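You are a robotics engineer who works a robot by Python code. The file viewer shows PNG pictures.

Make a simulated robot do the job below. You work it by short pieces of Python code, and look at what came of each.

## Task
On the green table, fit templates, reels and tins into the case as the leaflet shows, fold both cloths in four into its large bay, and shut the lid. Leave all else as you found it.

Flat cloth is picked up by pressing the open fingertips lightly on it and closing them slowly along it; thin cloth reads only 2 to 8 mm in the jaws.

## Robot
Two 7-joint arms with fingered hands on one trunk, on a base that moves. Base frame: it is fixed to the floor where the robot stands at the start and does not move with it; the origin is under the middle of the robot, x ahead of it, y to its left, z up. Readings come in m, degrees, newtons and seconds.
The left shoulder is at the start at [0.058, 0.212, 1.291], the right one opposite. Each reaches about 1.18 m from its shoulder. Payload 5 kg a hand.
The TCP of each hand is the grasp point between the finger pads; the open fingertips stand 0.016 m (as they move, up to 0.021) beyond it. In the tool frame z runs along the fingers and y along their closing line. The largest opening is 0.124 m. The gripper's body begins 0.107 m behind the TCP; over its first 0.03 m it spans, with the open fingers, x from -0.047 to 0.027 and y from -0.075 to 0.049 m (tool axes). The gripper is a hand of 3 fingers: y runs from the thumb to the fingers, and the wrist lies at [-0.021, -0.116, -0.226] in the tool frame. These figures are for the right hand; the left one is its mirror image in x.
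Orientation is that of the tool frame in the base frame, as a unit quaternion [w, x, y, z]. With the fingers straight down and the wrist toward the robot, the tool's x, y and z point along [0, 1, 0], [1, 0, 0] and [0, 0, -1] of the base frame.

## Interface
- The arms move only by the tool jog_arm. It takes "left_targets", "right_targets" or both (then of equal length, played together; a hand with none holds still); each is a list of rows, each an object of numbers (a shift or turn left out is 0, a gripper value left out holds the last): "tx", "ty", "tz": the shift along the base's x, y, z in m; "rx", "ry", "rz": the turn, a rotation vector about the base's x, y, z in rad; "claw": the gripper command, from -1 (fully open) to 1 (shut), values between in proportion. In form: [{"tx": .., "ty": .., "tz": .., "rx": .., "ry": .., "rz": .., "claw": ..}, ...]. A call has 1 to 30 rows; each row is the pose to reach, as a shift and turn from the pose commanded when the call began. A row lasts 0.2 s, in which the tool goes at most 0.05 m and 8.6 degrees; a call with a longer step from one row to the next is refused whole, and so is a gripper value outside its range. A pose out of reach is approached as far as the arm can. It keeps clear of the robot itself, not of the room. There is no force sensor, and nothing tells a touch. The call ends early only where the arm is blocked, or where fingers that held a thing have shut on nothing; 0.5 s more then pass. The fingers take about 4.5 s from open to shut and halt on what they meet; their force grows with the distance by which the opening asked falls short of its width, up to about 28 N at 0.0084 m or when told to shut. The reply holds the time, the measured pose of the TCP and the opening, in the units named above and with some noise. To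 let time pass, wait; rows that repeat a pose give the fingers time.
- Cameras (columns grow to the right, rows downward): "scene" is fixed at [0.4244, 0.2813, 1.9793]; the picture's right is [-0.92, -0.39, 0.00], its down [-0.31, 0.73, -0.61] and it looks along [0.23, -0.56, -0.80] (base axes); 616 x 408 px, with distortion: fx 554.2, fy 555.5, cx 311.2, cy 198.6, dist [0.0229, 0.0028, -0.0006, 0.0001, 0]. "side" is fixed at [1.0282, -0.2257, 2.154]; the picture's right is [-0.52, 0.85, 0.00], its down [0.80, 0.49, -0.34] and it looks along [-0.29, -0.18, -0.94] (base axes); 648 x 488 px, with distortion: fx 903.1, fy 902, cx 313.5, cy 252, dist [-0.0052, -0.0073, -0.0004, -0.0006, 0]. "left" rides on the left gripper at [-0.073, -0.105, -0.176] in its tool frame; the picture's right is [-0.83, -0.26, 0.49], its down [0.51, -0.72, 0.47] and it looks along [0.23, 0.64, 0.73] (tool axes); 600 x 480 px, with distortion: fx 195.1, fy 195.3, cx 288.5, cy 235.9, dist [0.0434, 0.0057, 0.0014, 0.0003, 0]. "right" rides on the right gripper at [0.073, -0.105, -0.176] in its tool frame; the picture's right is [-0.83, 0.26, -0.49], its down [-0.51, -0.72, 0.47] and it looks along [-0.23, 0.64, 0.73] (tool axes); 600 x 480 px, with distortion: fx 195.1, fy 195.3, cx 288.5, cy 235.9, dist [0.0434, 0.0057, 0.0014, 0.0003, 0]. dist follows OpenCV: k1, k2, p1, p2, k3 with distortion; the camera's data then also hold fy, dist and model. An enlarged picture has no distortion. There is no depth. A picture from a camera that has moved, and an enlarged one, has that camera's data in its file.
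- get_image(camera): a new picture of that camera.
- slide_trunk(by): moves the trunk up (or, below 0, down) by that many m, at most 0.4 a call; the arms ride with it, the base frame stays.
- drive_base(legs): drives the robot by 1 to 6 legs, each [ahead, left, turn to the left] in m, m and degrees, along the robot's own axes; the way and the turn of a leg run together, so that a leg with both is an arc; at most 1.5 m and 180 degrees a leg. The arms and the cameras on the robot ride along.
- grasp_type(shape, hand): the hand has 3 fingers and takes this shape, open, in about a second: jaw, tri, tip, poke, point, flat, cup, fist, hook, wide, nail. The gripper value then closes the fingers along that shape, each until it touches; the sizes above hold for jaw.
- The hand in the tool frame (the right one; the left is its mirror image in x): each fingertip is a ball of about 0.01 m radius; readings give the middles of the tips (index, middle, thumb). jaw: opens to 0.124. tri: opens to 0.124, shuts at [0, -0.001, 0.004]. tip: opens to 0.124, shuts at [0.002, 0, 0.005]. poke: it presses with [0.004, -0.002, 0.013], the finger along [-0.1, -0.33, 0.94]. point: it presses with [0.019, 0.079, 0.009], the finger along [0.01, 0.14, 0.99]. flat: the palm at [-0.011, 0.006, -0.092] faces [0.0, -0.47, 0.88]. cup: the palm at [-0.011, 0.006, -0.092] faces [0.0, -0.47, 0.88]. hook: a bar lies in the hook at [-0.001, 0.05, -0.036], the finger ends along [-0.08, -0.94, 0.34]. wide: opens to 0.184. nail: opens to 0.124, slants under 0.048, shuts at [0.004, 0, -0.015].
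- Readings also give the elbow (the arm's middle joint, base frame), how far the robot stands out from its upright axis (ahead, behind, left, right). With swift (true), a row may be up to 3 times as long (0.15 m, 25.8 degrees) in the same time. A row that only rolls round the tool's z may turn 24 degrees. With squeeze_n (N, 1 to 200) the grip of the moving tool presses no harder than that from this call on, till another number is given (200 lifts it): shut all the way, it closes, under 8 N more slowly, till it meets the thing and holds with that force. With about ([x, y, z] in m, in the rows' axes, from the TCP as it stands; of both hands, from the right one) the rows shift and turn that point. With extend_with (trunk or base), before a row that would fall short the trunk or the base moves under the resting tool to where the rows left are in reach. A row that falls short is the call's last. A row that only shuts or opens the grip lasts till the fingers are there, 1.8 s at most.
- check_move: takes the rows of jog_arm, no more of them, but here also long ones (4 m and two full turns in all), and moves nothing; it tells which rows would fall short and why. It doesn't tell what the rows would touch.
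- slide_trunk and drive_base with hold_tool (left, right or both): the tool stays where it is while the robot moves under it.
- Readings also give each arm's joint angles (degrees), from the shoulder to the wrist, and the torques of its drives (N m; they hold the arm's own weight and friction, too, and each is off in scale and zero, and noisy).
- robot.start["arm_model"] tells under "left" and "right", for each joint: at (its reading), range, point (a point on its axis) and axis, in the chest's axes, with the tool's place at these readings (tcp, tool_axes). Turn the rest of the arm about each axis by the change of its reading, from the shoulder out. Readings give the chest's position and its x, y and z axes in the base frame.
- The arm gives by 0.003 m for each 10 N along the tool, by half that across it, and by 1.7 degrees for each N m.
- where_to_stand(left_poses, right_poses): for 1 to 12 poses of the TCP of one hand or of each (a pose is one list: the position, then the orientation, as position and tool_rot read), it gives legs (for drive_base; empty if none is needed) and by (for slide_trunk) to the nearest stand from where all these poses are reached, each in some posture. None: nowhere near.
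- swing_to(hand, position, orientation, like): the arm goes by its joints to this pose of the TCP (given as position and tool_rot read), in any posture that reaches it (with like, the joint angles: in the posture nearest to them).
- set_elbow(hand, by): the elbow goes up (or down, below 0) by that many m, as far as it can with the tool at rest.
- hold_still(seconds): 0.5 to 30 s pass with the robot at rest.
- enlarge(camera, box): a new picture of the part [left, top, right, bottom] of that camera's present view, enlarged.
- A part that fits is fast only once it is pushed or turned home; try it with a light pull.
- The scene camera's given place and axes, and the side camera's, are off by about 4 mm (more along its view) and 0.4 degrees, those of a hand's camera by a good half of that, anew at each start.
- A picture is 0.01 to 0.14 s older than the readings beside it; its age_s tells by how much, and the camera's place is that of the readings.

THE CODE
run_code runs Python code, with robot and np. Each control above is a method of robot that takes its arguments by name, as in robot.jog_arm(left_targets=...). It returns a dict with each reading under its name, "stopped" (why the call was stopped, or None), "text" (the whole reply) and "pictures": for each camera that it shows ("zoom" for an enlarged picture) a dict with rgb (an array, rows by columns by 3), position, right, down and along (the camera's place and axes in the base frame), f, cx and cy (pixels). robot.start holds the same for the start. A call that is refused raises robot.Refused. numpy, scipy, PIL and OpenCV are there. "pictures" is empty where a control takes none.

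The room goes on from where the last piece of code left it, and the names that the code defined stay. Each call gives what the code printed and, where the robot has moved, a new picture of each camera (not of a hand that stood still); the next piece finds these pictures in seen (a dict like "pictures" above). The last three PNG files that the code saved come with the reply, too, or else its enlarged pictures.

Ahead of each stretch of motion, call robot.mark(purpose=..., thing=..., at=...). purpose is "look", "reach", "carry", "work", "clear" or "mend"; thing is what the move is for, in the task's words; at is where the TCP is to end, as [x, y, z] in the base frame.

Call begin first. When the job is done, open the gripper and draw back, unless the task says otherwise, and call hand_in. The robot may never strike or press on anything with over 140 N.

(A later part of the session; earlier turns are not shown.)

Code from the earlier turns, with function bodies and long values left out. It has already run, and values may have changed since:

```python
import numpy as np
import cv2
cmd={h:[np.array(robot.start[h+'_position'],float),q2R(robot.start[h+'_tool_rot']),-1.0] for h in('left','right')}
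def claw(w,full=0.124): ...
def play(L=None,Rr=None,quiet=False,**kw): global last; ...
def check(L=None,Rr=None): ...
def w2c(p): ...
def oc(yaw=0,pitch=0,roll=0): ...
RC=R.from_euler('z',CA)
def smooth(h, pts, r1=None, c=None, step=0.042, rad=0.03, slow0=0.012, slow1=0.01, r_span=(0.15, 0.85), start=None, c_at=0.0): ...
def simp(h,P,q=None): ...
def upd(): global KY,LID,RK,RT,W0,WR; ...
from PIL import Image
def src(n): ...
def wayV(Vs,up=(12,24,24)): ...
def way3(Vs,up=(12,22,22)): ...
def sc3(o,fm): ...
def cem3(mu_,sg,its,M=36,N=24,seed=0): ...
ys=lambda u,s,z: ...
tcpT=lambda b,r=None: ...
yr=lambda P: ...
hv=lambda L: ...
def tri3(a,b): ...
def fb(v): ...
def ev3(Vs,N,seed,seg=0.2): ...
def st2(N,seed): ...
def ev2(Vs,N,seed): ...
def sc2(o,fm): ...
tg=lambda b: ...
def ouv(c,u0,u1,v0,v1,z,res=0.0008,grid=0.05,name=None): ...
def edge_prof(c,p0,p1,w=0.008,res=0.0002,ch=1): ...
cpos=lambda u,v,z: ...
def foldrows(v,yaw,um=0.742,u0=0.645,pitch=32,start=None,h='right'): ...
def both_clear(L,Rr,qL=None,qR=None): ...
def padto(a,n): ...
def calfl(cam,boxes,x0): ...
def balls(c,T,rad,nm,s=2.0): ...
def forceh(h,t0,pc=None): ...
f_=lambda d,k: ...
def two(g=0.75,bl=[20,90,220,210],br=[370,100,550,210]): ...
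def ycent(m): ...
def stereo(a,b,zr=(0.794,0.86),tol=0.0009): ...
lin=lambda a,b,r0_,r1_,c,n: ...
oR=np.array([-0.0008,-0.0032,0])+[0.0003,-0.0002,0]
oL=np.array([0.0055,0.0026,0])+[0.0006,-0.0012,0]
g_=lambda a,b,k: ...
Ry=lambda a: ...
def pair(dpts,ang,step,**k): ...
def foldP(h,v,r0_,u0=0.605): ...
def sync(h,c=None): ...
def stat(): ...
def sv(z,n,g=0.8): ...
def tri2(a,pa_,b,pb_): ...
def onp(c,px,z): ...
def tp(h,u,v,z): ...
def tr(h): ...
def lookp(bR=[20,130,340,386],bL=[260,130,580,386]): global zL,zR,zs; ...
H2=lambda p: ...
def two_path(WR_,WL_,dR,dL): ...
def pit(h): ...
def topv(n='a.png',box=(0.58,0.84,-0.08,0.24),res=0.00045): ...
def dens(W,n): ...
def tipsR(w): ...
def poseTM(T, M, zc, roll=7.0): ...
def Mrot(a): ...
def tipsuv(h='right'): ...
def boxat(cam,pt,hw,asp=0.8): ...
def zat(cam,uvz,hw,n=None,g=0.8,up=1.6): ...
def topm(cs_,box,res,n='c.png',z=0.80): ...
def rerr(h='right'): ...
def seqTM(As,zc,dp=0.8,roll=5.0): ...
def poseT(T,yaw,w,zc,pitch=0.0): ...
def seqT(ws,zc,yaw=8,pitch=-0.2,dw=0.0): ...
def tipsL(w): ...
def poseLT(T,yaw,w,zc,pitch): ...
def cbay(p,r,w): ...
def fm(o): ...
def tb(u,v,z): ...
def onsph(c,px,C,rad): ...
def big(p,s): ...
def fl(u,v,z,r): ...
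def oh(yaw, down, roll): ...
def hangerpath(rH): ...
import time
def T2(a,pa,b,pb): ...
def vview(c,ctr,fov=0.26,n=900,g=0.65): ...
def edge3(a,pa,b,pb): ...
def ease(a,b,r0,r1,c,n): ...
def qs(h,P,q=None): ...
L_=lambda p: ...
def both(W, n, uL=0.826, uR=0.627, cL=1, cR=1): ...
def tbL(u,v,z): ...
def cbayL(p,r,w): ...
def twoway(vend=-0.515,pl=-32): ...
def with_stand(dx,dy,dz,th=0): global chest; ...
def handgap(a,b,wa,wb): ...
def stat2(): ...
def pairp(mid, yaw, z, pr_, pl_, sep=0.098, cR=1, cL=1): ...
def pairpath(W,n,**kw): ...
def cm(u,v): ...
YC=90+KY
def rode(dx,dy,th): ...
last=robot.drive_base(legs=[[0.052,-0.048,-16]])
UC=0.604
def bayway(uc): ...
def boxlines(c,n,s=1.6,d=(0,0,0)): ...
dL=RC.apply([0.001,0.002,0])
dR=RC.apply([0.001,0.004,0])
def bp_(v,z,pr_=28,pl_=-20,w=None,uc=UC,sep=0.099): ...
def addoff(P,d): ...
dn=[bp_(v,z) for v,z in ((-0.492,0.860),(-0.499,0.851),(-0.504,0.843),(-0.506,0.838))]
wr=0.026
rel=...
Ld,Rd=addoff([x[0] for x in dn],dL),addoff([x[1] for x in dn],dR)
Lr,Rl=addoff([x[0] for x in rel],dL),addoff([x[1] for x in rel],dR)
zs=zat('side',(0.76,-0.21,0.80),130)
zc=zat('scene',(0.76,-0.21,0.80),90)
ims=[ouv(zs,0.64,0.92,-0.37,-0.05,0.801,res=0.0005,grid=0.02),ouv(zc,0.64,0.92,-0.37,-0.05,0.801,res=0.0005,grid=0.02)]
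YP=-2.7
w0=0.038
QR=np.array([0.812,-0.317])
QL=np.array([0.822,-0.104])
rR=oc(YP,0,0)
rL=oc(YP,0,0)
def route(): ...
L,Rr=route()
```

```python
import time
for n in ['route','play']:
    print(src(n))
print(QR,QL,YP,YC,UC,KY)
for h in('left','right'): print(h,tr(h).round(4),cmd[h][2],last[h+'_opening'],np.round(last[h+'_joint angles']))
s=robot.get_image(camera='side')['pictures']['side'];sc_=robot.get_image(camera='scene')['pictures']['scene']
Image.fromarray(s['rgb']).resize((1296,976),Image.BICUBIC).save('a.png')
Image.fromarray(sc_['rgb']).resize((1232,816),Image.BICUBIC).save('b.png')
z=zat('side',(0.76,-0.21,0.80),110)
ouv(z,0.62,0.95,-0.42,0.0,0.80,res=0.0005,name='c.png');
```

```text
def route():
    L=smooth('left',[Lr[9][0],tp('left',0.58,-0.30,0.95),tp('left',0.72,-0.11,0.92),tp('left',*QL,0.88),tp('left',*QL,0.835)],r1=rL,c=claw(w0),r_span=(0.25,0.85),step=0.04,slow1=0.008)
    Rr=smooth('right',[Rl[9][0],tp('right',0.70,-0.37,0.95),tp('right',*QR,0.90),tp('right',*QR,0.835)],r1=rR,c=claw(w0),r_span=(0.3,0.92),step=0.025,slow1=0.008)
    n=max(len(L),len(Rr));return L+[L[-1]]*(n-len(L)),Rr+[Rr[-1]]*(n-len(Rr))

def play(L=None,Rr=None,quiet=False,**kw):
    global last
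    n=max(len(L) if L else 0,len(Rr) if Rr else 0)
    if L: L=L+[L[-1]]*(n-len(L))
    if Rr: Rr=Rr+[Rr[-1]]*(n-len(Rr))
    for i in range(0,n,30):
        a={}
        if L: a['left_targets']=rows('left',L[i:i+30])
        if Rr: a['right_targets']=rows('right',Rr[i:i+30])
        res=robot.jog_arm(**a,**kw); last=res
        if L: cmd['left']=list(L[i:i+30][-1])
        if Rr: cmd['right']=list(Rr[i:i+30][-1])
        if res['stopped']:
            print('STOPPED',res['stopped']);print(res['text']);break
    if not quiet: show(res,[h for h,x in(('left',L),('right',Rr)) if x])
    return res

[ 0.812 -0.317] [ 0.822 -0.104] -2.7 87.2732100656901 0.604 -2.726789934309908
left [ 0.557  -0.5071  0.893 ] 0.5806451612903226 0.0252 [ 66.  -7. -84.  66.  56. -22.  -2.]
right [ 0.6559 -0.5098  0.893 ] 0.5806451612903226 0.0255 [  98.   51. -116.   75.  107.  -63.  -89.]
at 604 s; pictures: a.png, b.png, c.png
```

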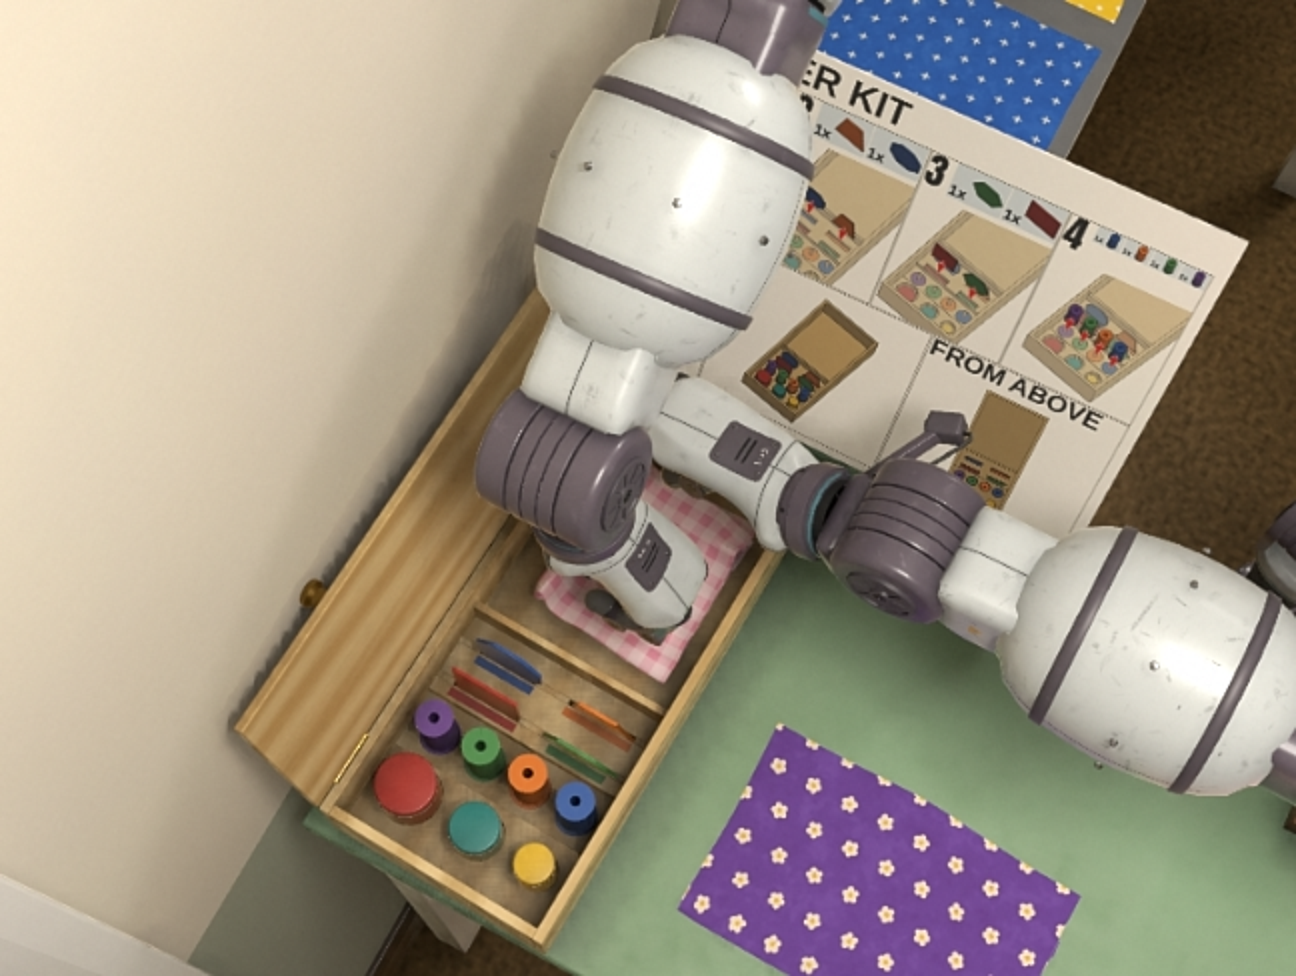

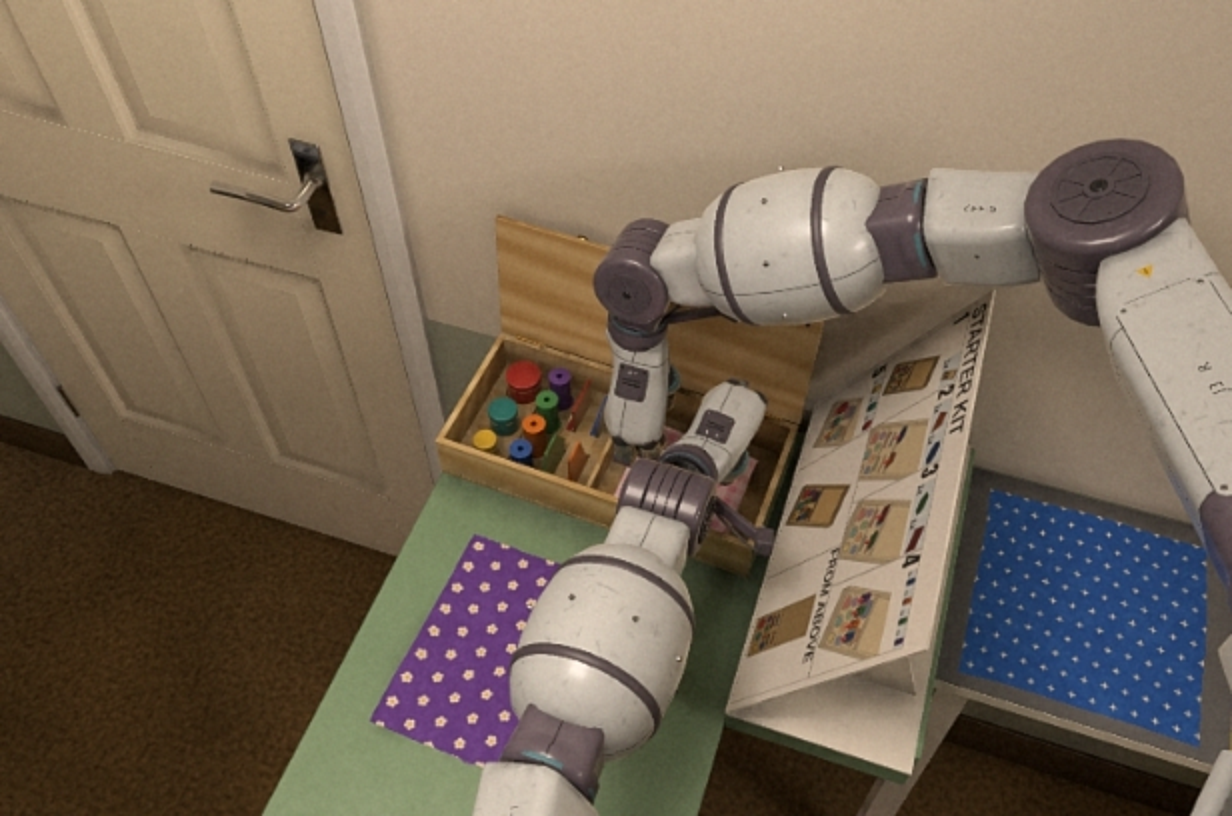

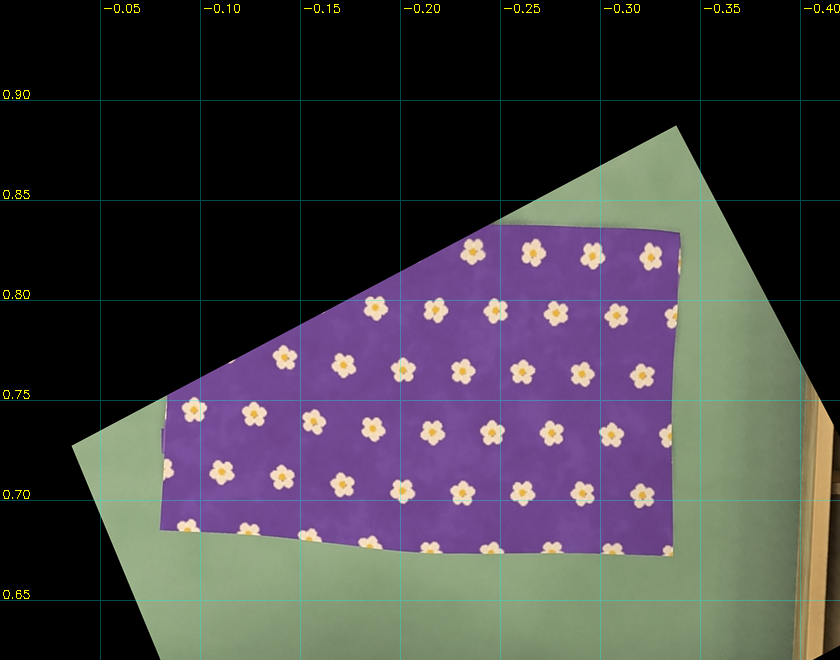

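```python
L,Rr=route()
print(len(L),w0,(rL*oc(YP,0,0).inv()).magnitude(),(rR*oc(YP,0,0).inv()).magnitude())
for a,b in zip(L,Rr): print(w2c(a[0]+oL).round(3),w2c(b[0]+oR).round(3),'%.3f'%handgap(a,b,0.038,0.038))
simp('left',L);qLe=simp.q.copy();simp('right',Rr);qRe=simp.q.copy();both_clear(L,Rr);check(L,Rr)
print(tipsR(0.038),tipsL(0.038))
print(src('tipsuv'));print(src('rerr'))
print((RC.inv()*rL).as_matrix().round(3));print((RC.inv()*rR).as_matrix().round(3))
```

```text
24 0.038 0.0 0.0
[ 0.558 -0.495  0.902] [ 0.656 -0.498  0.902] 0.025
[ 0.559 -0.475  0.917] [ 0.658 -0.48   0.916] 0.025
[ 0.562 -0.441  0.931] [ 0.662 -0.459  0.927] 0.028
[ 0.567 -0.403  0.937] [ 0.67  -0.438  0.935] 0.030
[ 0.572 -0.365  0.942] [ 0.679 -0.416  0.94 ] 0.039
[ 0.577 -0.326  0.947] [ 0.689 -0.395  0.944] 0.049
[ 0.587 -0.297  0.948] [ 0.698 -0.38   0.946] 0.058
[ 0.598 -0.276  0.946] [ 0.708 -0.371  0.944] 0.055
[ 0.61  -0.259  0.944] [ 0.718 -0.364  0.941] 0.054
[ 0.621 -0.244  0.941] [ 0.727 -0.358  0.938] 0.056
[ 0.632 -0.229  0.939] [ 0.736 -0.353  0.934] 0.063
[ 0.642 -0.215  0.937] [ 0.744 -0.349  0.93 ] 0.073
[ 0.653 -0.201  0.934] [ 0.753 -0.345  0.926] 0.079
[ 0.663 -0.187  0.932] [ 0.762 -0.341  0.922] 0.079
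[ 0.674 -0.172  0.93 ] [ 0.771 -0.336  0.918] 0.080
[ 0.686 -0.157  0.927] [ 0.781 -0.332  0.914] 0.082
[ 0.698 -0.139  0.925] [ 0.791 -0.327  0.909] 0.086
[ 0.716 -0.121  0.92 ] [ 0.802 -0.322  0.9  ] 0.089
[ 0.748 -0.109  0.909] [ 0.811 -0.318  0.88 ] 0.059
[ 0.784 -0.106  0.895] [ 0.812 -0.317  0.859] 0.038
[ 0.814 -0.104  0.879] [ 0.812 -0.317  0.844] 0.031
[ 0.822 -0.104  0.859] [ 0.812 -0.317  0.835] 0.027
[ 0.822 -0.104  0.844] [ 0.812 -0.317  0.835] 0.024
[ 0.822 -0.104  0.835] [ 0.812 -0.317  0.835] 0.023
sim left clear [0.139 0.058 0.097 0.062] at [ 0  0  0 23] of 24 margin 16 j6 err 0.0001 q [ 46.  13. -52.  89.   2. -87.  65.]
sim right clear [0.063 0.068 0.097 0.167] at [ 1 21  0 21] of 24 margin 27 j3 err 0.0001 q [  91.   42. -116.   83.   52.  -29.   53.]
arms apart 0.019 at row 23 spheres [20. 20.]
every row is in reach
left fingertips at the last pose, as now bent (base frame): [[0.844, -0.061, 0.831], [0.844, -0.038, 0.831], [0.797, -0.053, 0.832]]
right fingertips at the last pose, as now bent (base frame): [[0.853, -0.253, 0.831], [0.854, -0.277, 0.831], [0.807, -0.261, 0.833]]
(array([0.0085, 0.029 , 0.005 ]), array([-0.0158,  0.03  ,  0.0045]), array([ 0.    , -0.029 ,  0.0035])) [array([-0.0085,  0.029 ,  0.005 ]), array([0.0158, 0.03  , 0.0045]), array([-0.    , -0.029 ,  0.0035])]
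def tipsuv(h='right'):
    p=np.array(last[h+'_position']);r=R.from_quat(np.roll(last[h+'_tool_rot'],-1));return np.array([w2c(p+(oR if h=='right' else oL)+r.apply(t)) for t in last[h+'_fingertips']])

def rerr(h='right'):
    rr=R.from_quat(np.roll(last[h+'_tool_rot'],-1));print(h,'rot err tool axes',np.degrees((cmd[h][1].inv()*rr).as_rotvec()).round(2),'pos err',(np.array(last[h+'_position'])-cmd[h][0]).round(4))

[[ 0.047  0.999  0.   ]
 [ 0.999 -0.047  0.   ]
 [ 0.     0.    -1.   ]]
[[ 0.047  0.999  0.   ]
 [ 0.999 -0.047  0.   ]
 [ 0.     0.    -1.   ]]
at 604 s; pictures: scene, side
```

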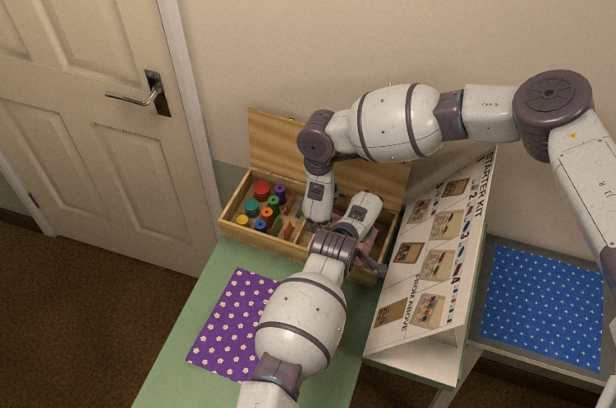

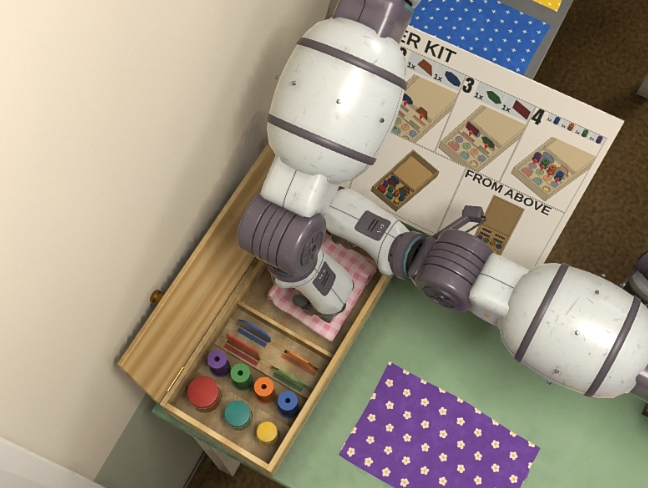

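```python
QR=np.array([0.814,-0.317]);QL=np.array([0.825,-0.104])
L,Rr=route()
simp('left',L);simp('right',Rr)
robot.mark(purpose='reach',thing='purple cloth',at=[float(x) for x in Rr[-1][0]])
play(L,Rr)
t0R=np.array(last['right_joint torques']);t0L=np.array(last['left_joint torques'])
print(tipsuv('right').round(4),tipsuv('left').round(4))
zat('right',(0.825,-0.317,0.80),70,'a.png');zat('left',(0.835,-0.104,0.80),70,'b.png');zat('side',(0.60,-0.49,0.81),70,'c.png');
```

```text
sim left clear [0.139 0.058 0.097 0.062] at [ 0  0  0 23] of 24 margin 16 j6 err 0.0001 q [ 46.  13. -51.  89.   2. -87.  65.]
sim right clear [0.063 0.069 0.097 0.167] at [ 1 21  0 21] of 24 margin 27 j3 err 0.0001 q [  92.   42. -116.   83.   52.  -28.   53.]
left pos [ 0.8237 -0.0522  0.8363] err [-0.0001  0.0012  0.0013] rot err [ 0.1  0.2 -0. ] open 0.0353 elbow [0.5199, 0.3633, 1.002] q [46.7, 13.1, -52.5, 88.6, 2.7, -86.8, 65.8]
right pos [ 0.8333 -0.2608  0.8362] err [0.0005 0.0011 0.0012] rot err [ 0.  -0.3 -0. ] open 0.0367 elbow [0.369, -0.426, 1.2959] q [91.3, 42.1, -115.6, 83.3, 51.7, -28.5, 53.5]
t 609.4 stopped None
[[ 0.8436 -0.31    0.8316]
 [ 0.8425 -0.3326  0.8306]
 [ 0.7842 -0.3141  0.8331]] [[ 0.8533 -0.1115  0.8309]
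 [ 0.8535 -0.0884  0.831 ]
 [ 0.7957 -0.1011  0.8319]]
at 609 s; pictures: scene, right, left, side, a.png, b.png, c.png
```

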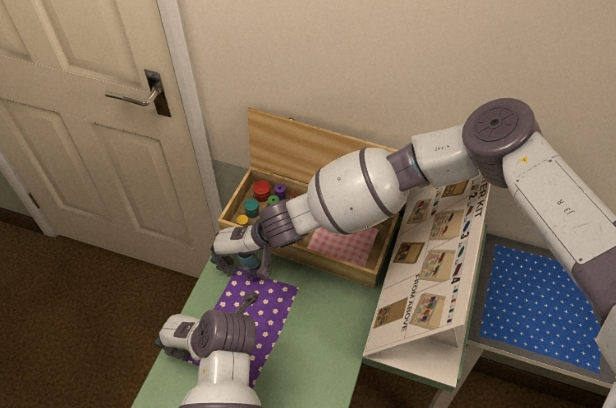

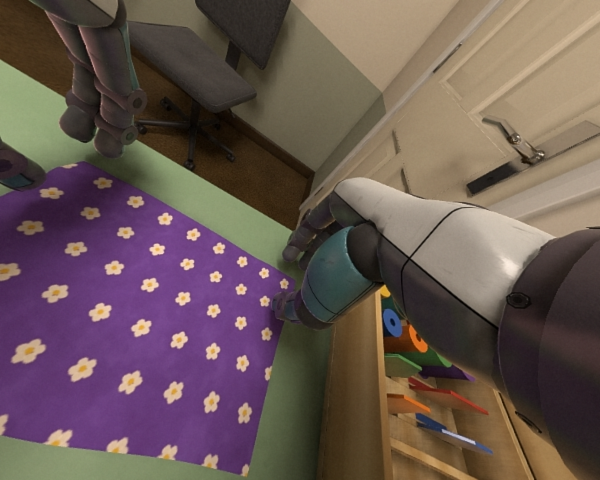

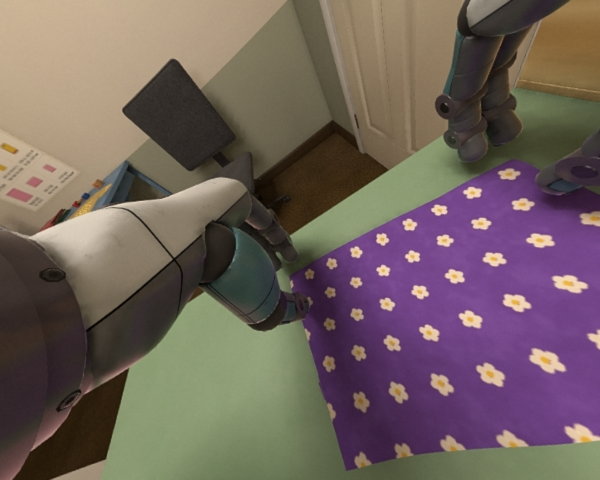

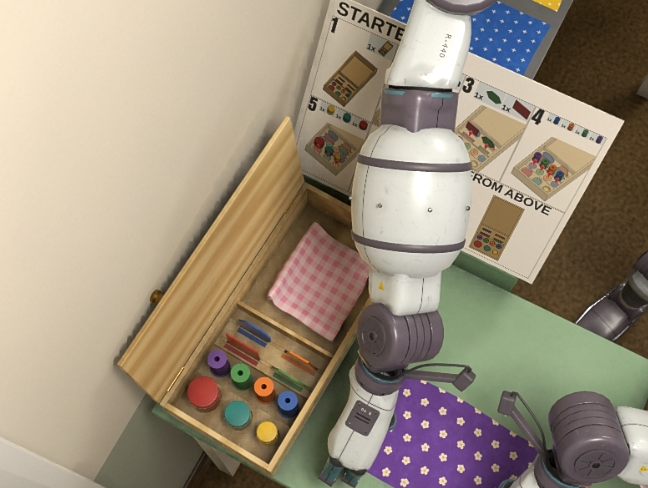

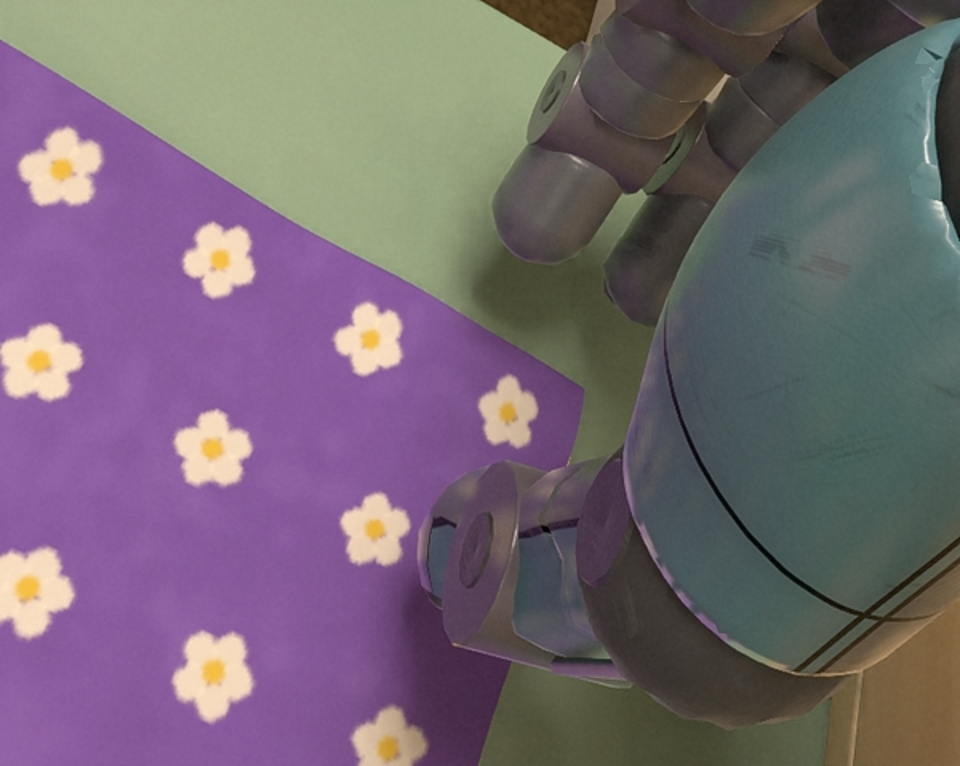

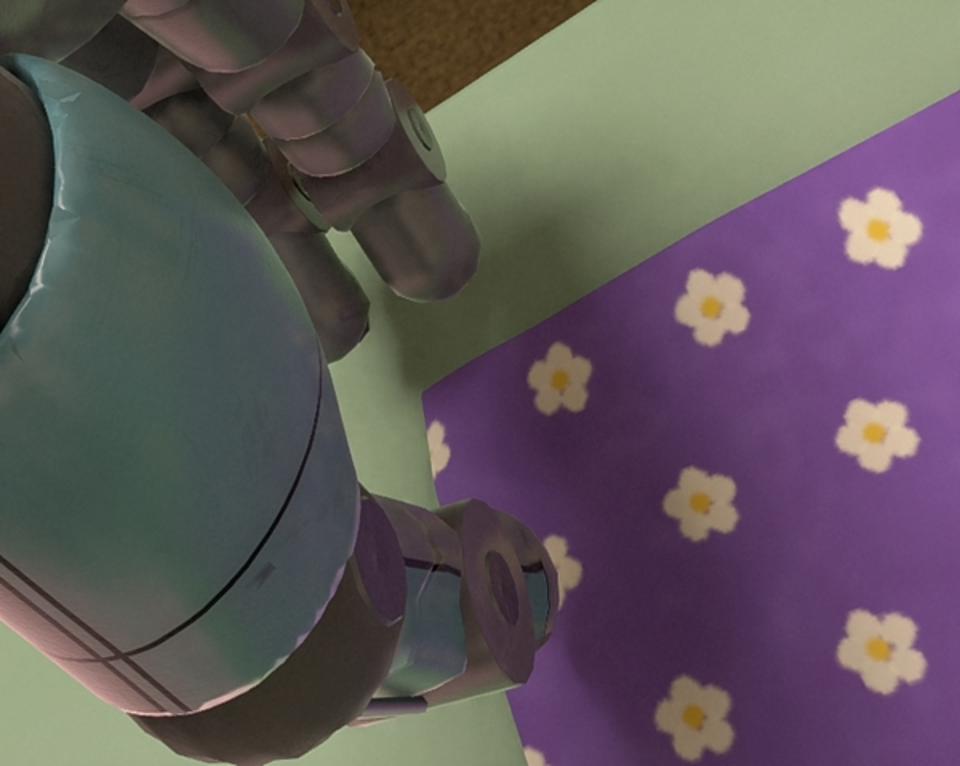

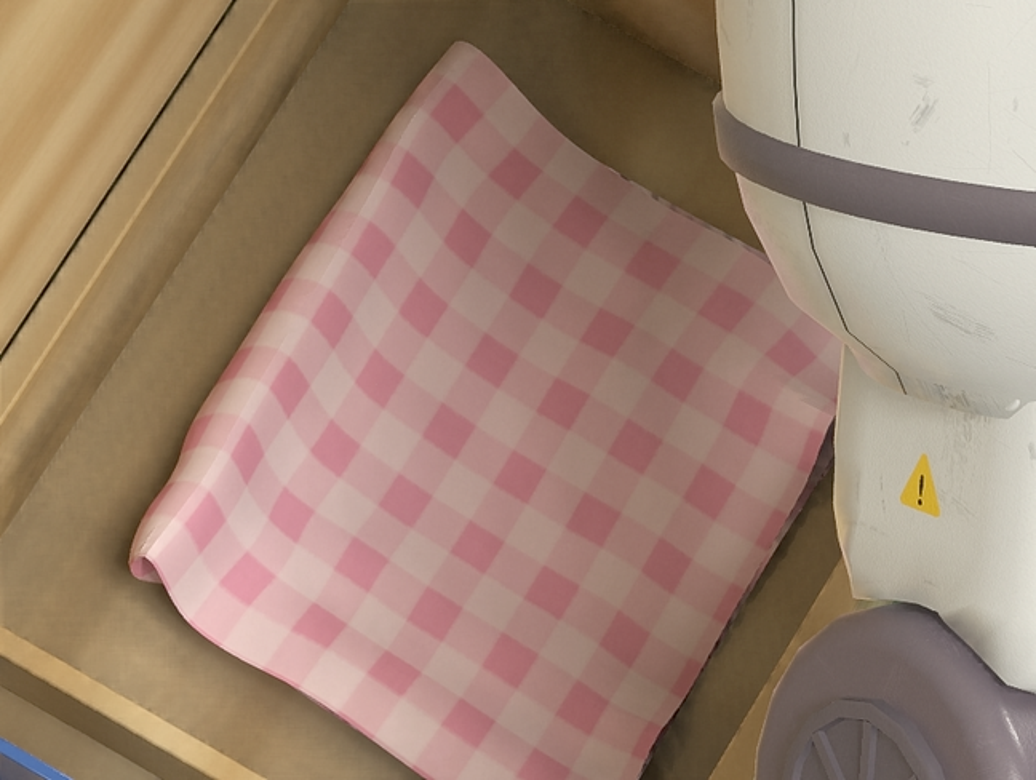

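```python
zr=zat('right',(0.825,-0.317,0.80),70);zl=zat('left',(0.835,-0.104,0.80),70)
def dots(im,pts,u1,v1,res):
    for u,v,_ in pts: cv2.circle(im,(int((v1-v)/res),int((u1-u)/res)),int(0.01/res),(255,0,0),1)
a=ouv(zr,0.75,0.88,-0.37,-0.26,0.801,res=0.0002,grid=0.02);dots(a,tipsuv('right'),0.88,-0.26,0.0002)
b=ouv(zl,0.75,0.88,-0.16,-0.05,0.801,res=0.0002,grid=0.02);dots(b,tipsuv('left'),0.88,-0.05,0.0002)
Image.fromarray(np.hstack([b,a])).save('a.png')
zr2=zat('right',(0.835,-0.10,0.815),70,'b.png');zl2=zat('left',(0.825,-0.32,0.815),70,'c.png')
```

```text
at 609 s; pictures: a.png, b.png, c.png
```

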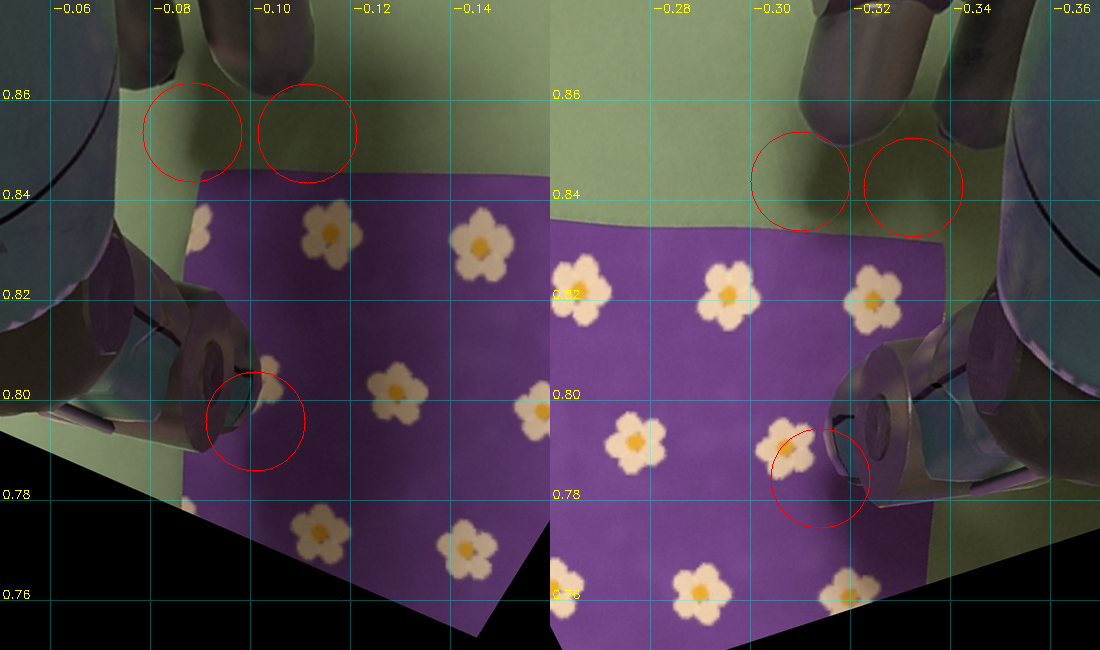

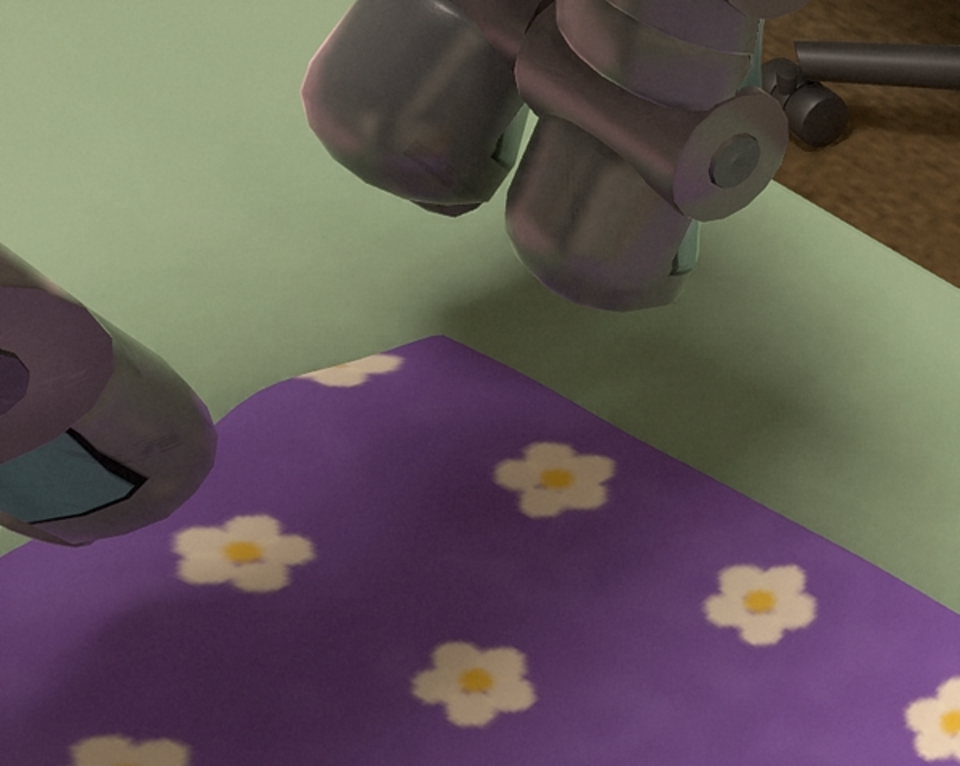

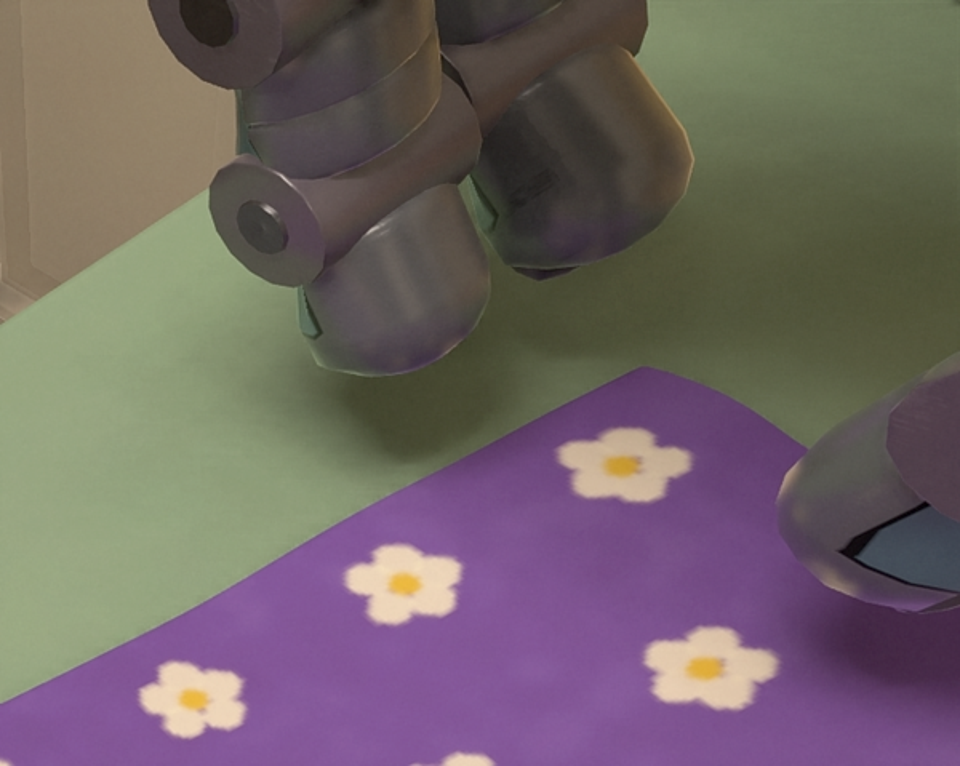

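```python
QR=np.array([0.812,-0.316]);QL=np.array([0.824,-0.106])
c0=claw(w0)
L=[[tp('left',*QL,z),rL,c0] for z in (0.827,0.821,0.817,0.8145)]
Rr=[[tp('right',*QR,z),rR,c0] for z in (0.827,0.821,0.817,0.8145)]
robot.mark(purpose='reach',thing='purple cloth',at=[float(x) for x in Rr[-1][0]])
play(L,Rr);stat2()
zat('right',(0.825,-0.11,0.81),60,'a.png');zat('left',(0.815,-0.32,0.81),60,'b.png');
```

```text
left pos [ 0.8226 -0.0544  0.8157] err [-0.0003  0.0011  0.0012] rot err [-0.   0.3 -0. ] open 0.0374 elbow [0.514, 0.36, 0.9969] q [45.9, 12.6, -52.8, 86.5, 1.9, -84.7, 66.2]
right pos [ 0.8303 -0.2593  0.8174] err [-0.0004  0.0017  0.0029] rot err [ 0.  -0.3 -0. ] open 0.0385 elbow [0.369, -0.4229, 1.2821] q [89.3, 41.5, -114.8, 82.0, 50.0, -27.8, 54.2]
t 611.4 stopped None
right rot err tool axes [-0.32 -0.    0.01] pos err [-0.0004  0.0017  0.0029]
right force on hand (u,v,z) [ 3.5 -0.3  0.5] res [-0.1  0.   0.1 -0.   0.   0.  -0. ]
[[0.8411, -0.3081, 0.8121], [0.8396, -0.3309, 0.8118], [0.782, -0.312, 0.8149]] 0.0385
left rot err tool axes [0.32 0.   0.01] pos err [-0.0003  0.0011  0.0012]
left force on hand (u,v,z) [-0.7 -0.1  4. ] res [-0.5 -0.5  1.5 -0.1  0.   0.  -0.1]
[[0.852, -0.1137, 0.8102], [0.8522, -0.0906, 0.8103], [0.7945, -0.1032, 0.8114]] 0.0374
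at 611 s; pictures: scene, right, left, side, a.png, b.png
```

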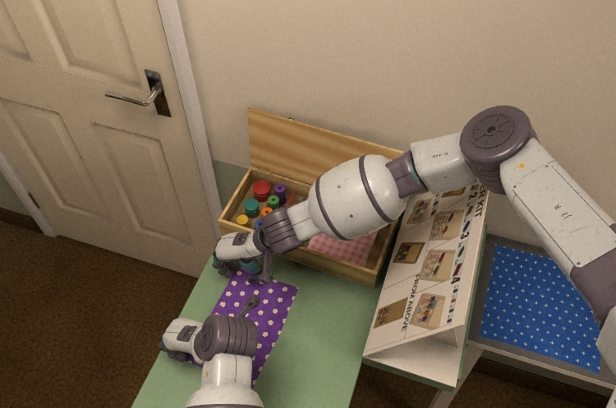

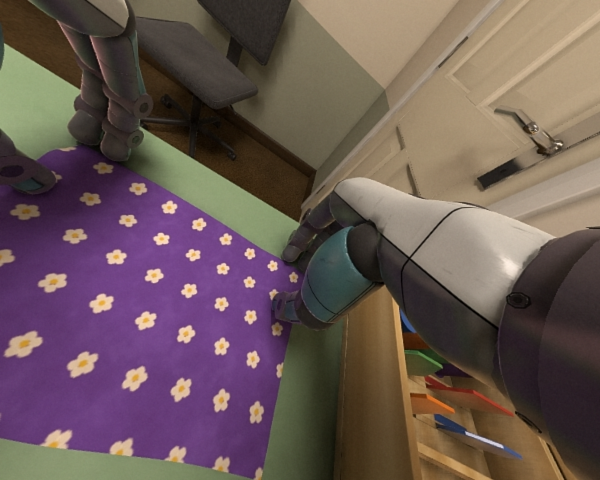

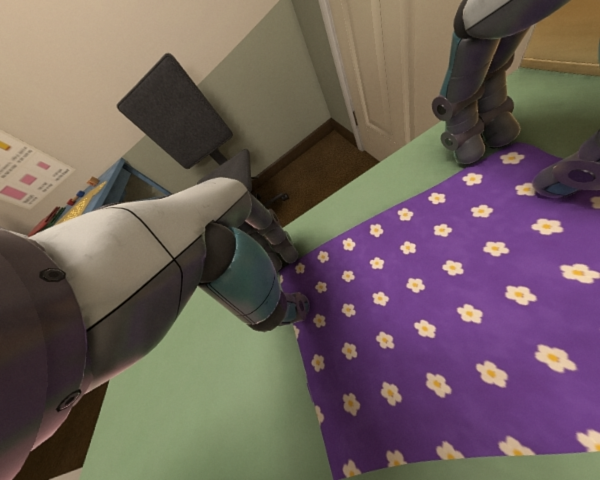

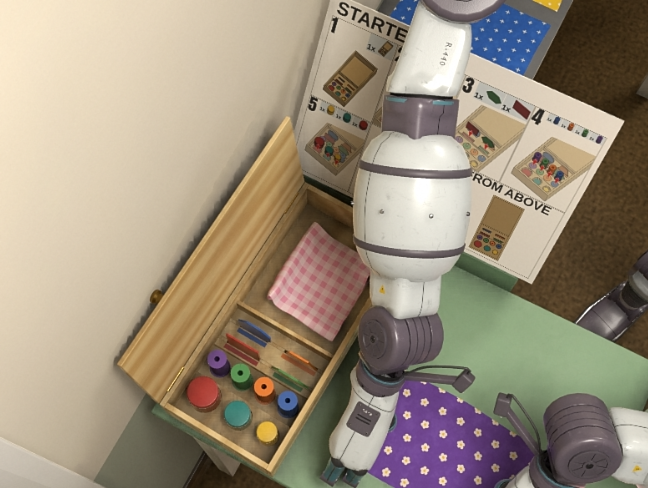

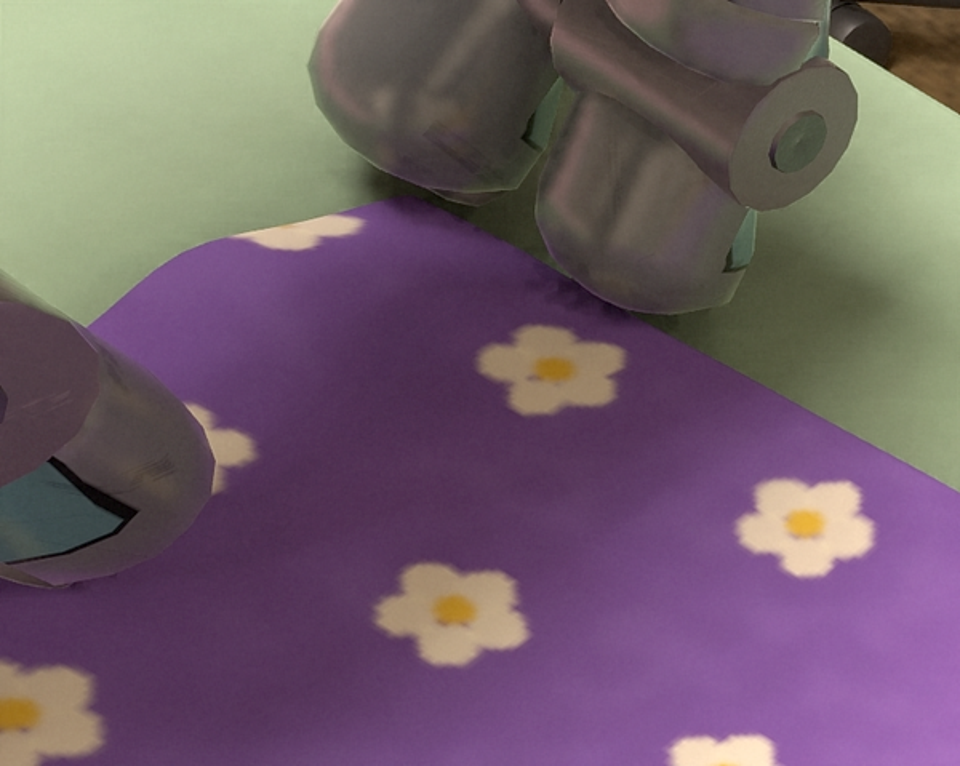

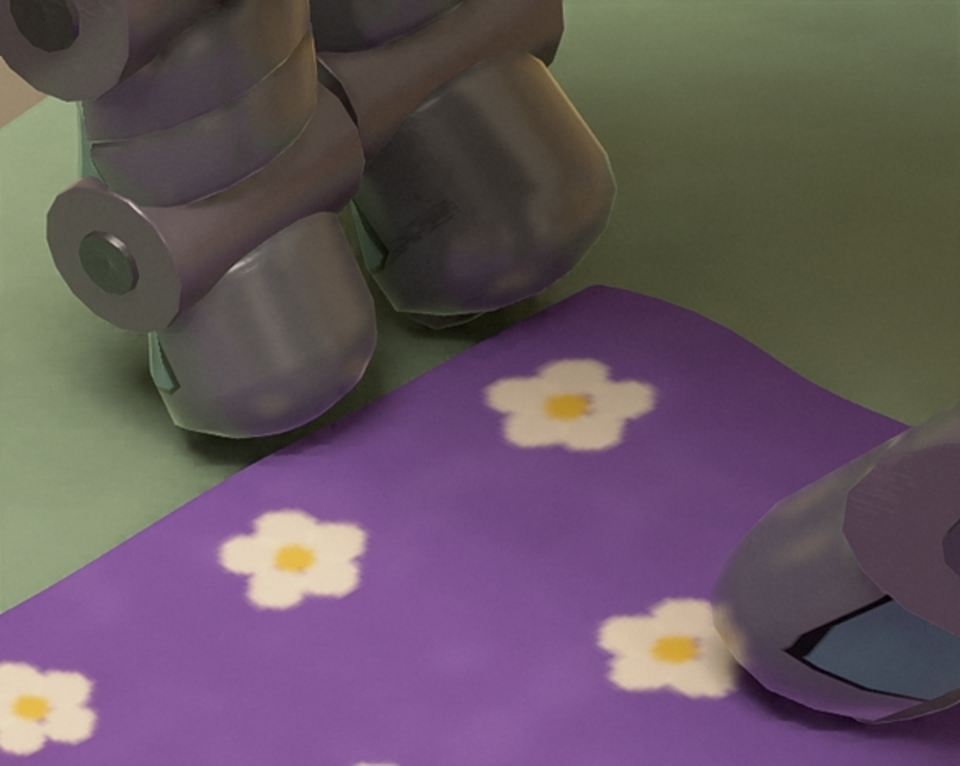

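```python
rR2=oc(YP,0.8,0)
L=[[tp('left',*QL,0.8122),rL,c0]];Rr=[[tp('right',*QR,0.8115),rR2,c0]]
play(L,Rr);stat2()
zat('right',(0.825,-0.11,0.81),60,'a.png');zat('left',(0.815,-0.32,0.81),60,'b.png');
```

```text
left pos [ 0.8227 -0.0545  0.8155] err [-0.0002  0.001   0.0033] rot err [-0.2  0.2 -0.1] open 0.0378 elbow [0.514, 0.36, 0.9969] q [45.8, 12.5, -52.8, 86.4, 1.9, -84.6, 66.2]
right pos [ 0.8319 -0.2591  0.8173] err [0.0012 0.0019 0.0058] rot err [ 0.3 -0.4 -0. ] open 0.0374 elbow [0.373, -0.4199, 1.2841] q [89.6, 41.0, -115.5, 81.1, 52.4, -27.6, 52.7]
t 612.1 stopped None
right rot err tool axes [-0.4   0.25  0.01] pos err [0.0012 0.0019 0.0058]
right force on hand (u,v,z) [ 3.2 -0.7  7. ] res [ 0.1  0.3 -0.3  0.1 -0.1  0.1 -0.1]
[[0.8416, -0.3076, 0.8121], [0.8412, -0.3308, 0.8112], [0.7838, -0.313, 0.8136]] 0.0374
left rot err tool axes [ 0.16 -0.16  0.09] pos err [-0.0002  0.001   0.0033]
left force on hand (u,v,z) [0.7 0.2 6.7] res [ 0.1 -0.3  0.4 -0.2  0.   0.  -0.4]
[[0.8521, -0.1138, 0.8101], [0.8523, -0.0907, 0.8102], [0.7946, -0.1033, 0.8111]] 0.0378
at 612 s; pictures: scene, side, a.png, b.png
```

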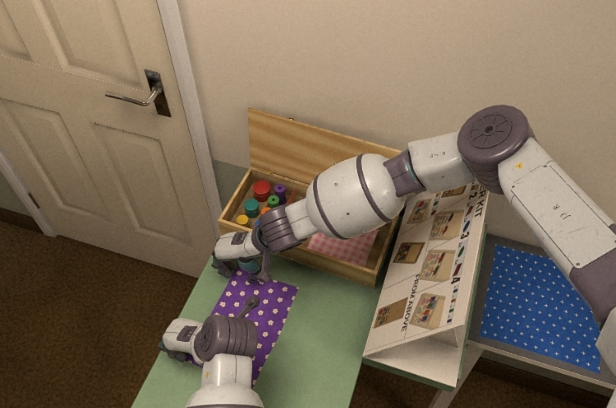

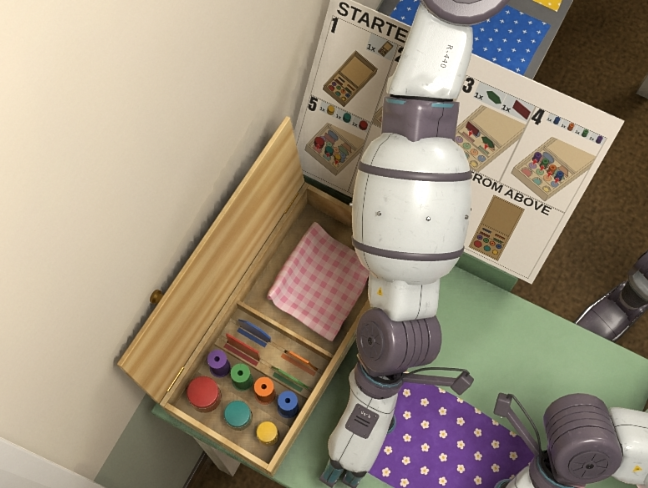

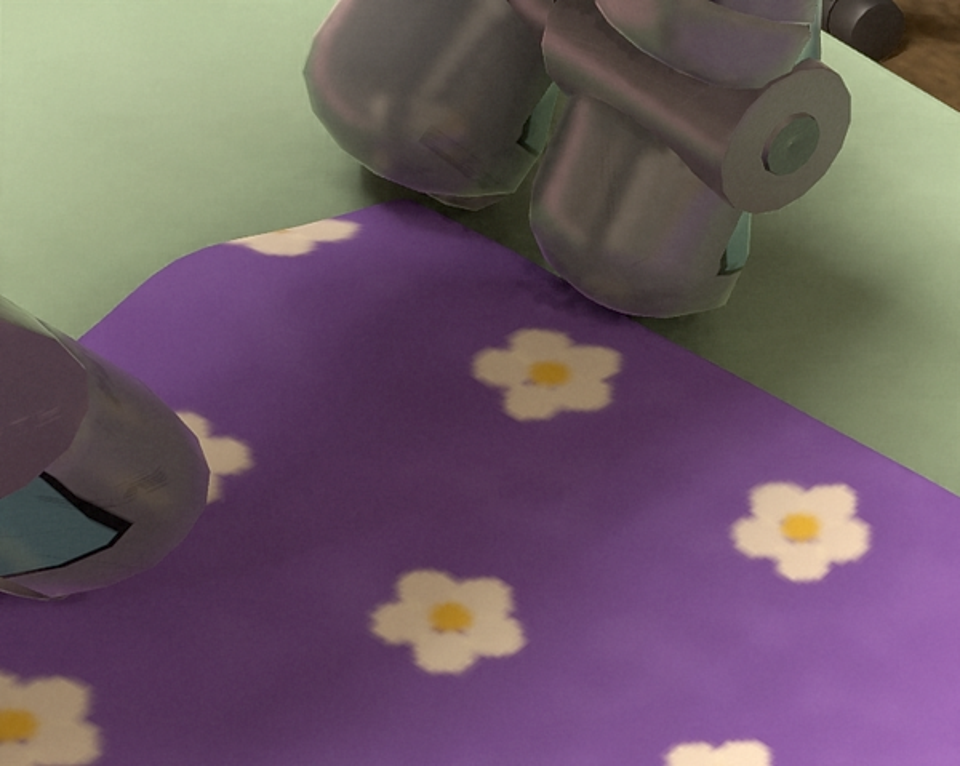

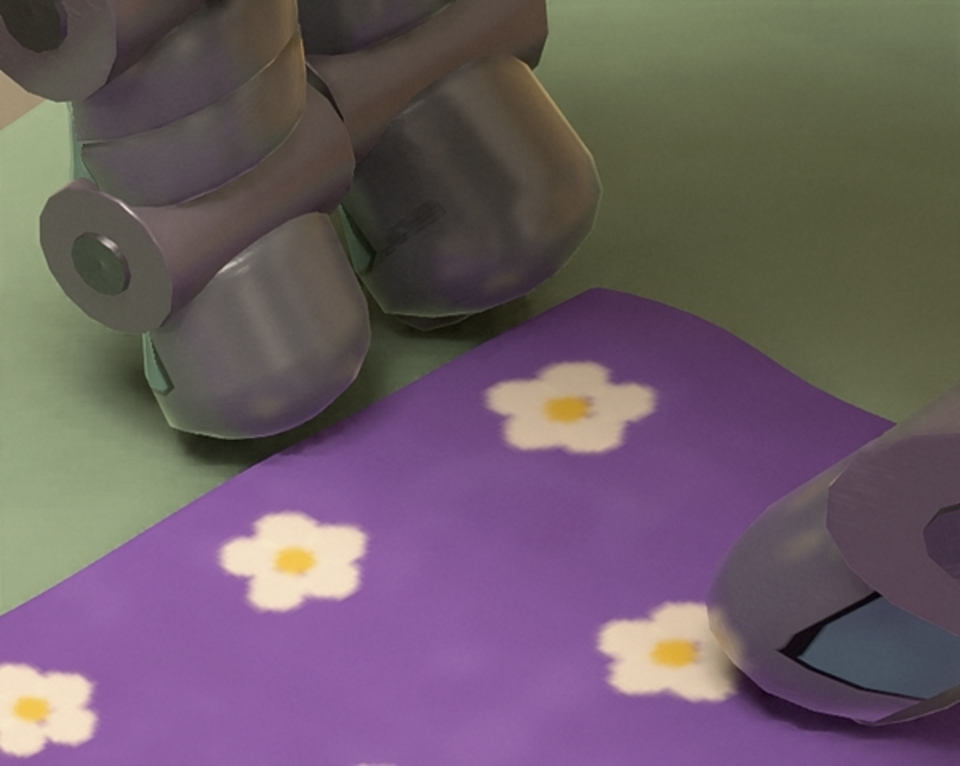

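```python
rR2=oc(YP,1.2,0);rL2=oc(YP,0.2,0)
ws=[0.033,0.028,0.023,0.018]
L=[[tp('left',*QL,0.8124),rL2,claw(w)] for w in ws];Rr=[[tp('right',*QR,0.8122),rR2,claw(w)] for w in ws]
robot.mark(purpose='reach',thing='purple cloth',at=[float(x) for x in Rr[-1][0]])
play(L,Rr);stat2()
zat('right',(0.825,-0.11,0.81),60,'a.png');zat('left',(0.815,-0.32,0.81),60,'b.png');
```

```text
left pos [ 0.8237 -0.0553  0.8144] err [0.0008 0.0002 0.002 ] rot err [-0.1 -0.1 -0.1] open 0.0133 elbow [0.514, 0.36, 0.9969] q [45.8, 12.5, -52.9, 86.3, 1.7, -84.4, 66.3]
right pos [ 0.8308 -0.2592  0.8161] err [0.0001 0.0018 0.0039] rot err [-0.1 -0.1  0.1] open 0.0136 elbow [0.3761, -0.419, 1.286] q [90.0, 40.7, -115.8, 81.1, 53.4, -28.1, 52.0]
t 614.2 stopped None
right rot err tool axes [-0.15 -0.07 -0.07] pos err [0.0001 0.0018 0.0039]
right force on hand (u,v,z) [0.9 0.1 1.9] res [ 0.2  0.3 -0.5 -0.1  0.1  0.1 -0.1]
[[0.8248, -0.3066, 0.8129], [0.8278, -0.3304, 0.8114], [0.7993, -0.3137, 0.8144]] 0.0136
left rot err tool axes [-0.12 -0.08  0.09] pos err [0.0008 0.0002 0.002 ]
left force on hand (u,v,z) [-0.8  0.6  6.2] res [ 0.4 -1.4  0.7 -0.6 -0.  -0.2 -0.1]
[[0.837, -0.1146, 0.8101], [0.8411, -0.0917, 0.8108], [0.8123, -0.1061, 0.8119]] 0.0133
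at 614 s; pictures: scene, right, left, side, a.png, b.png
```

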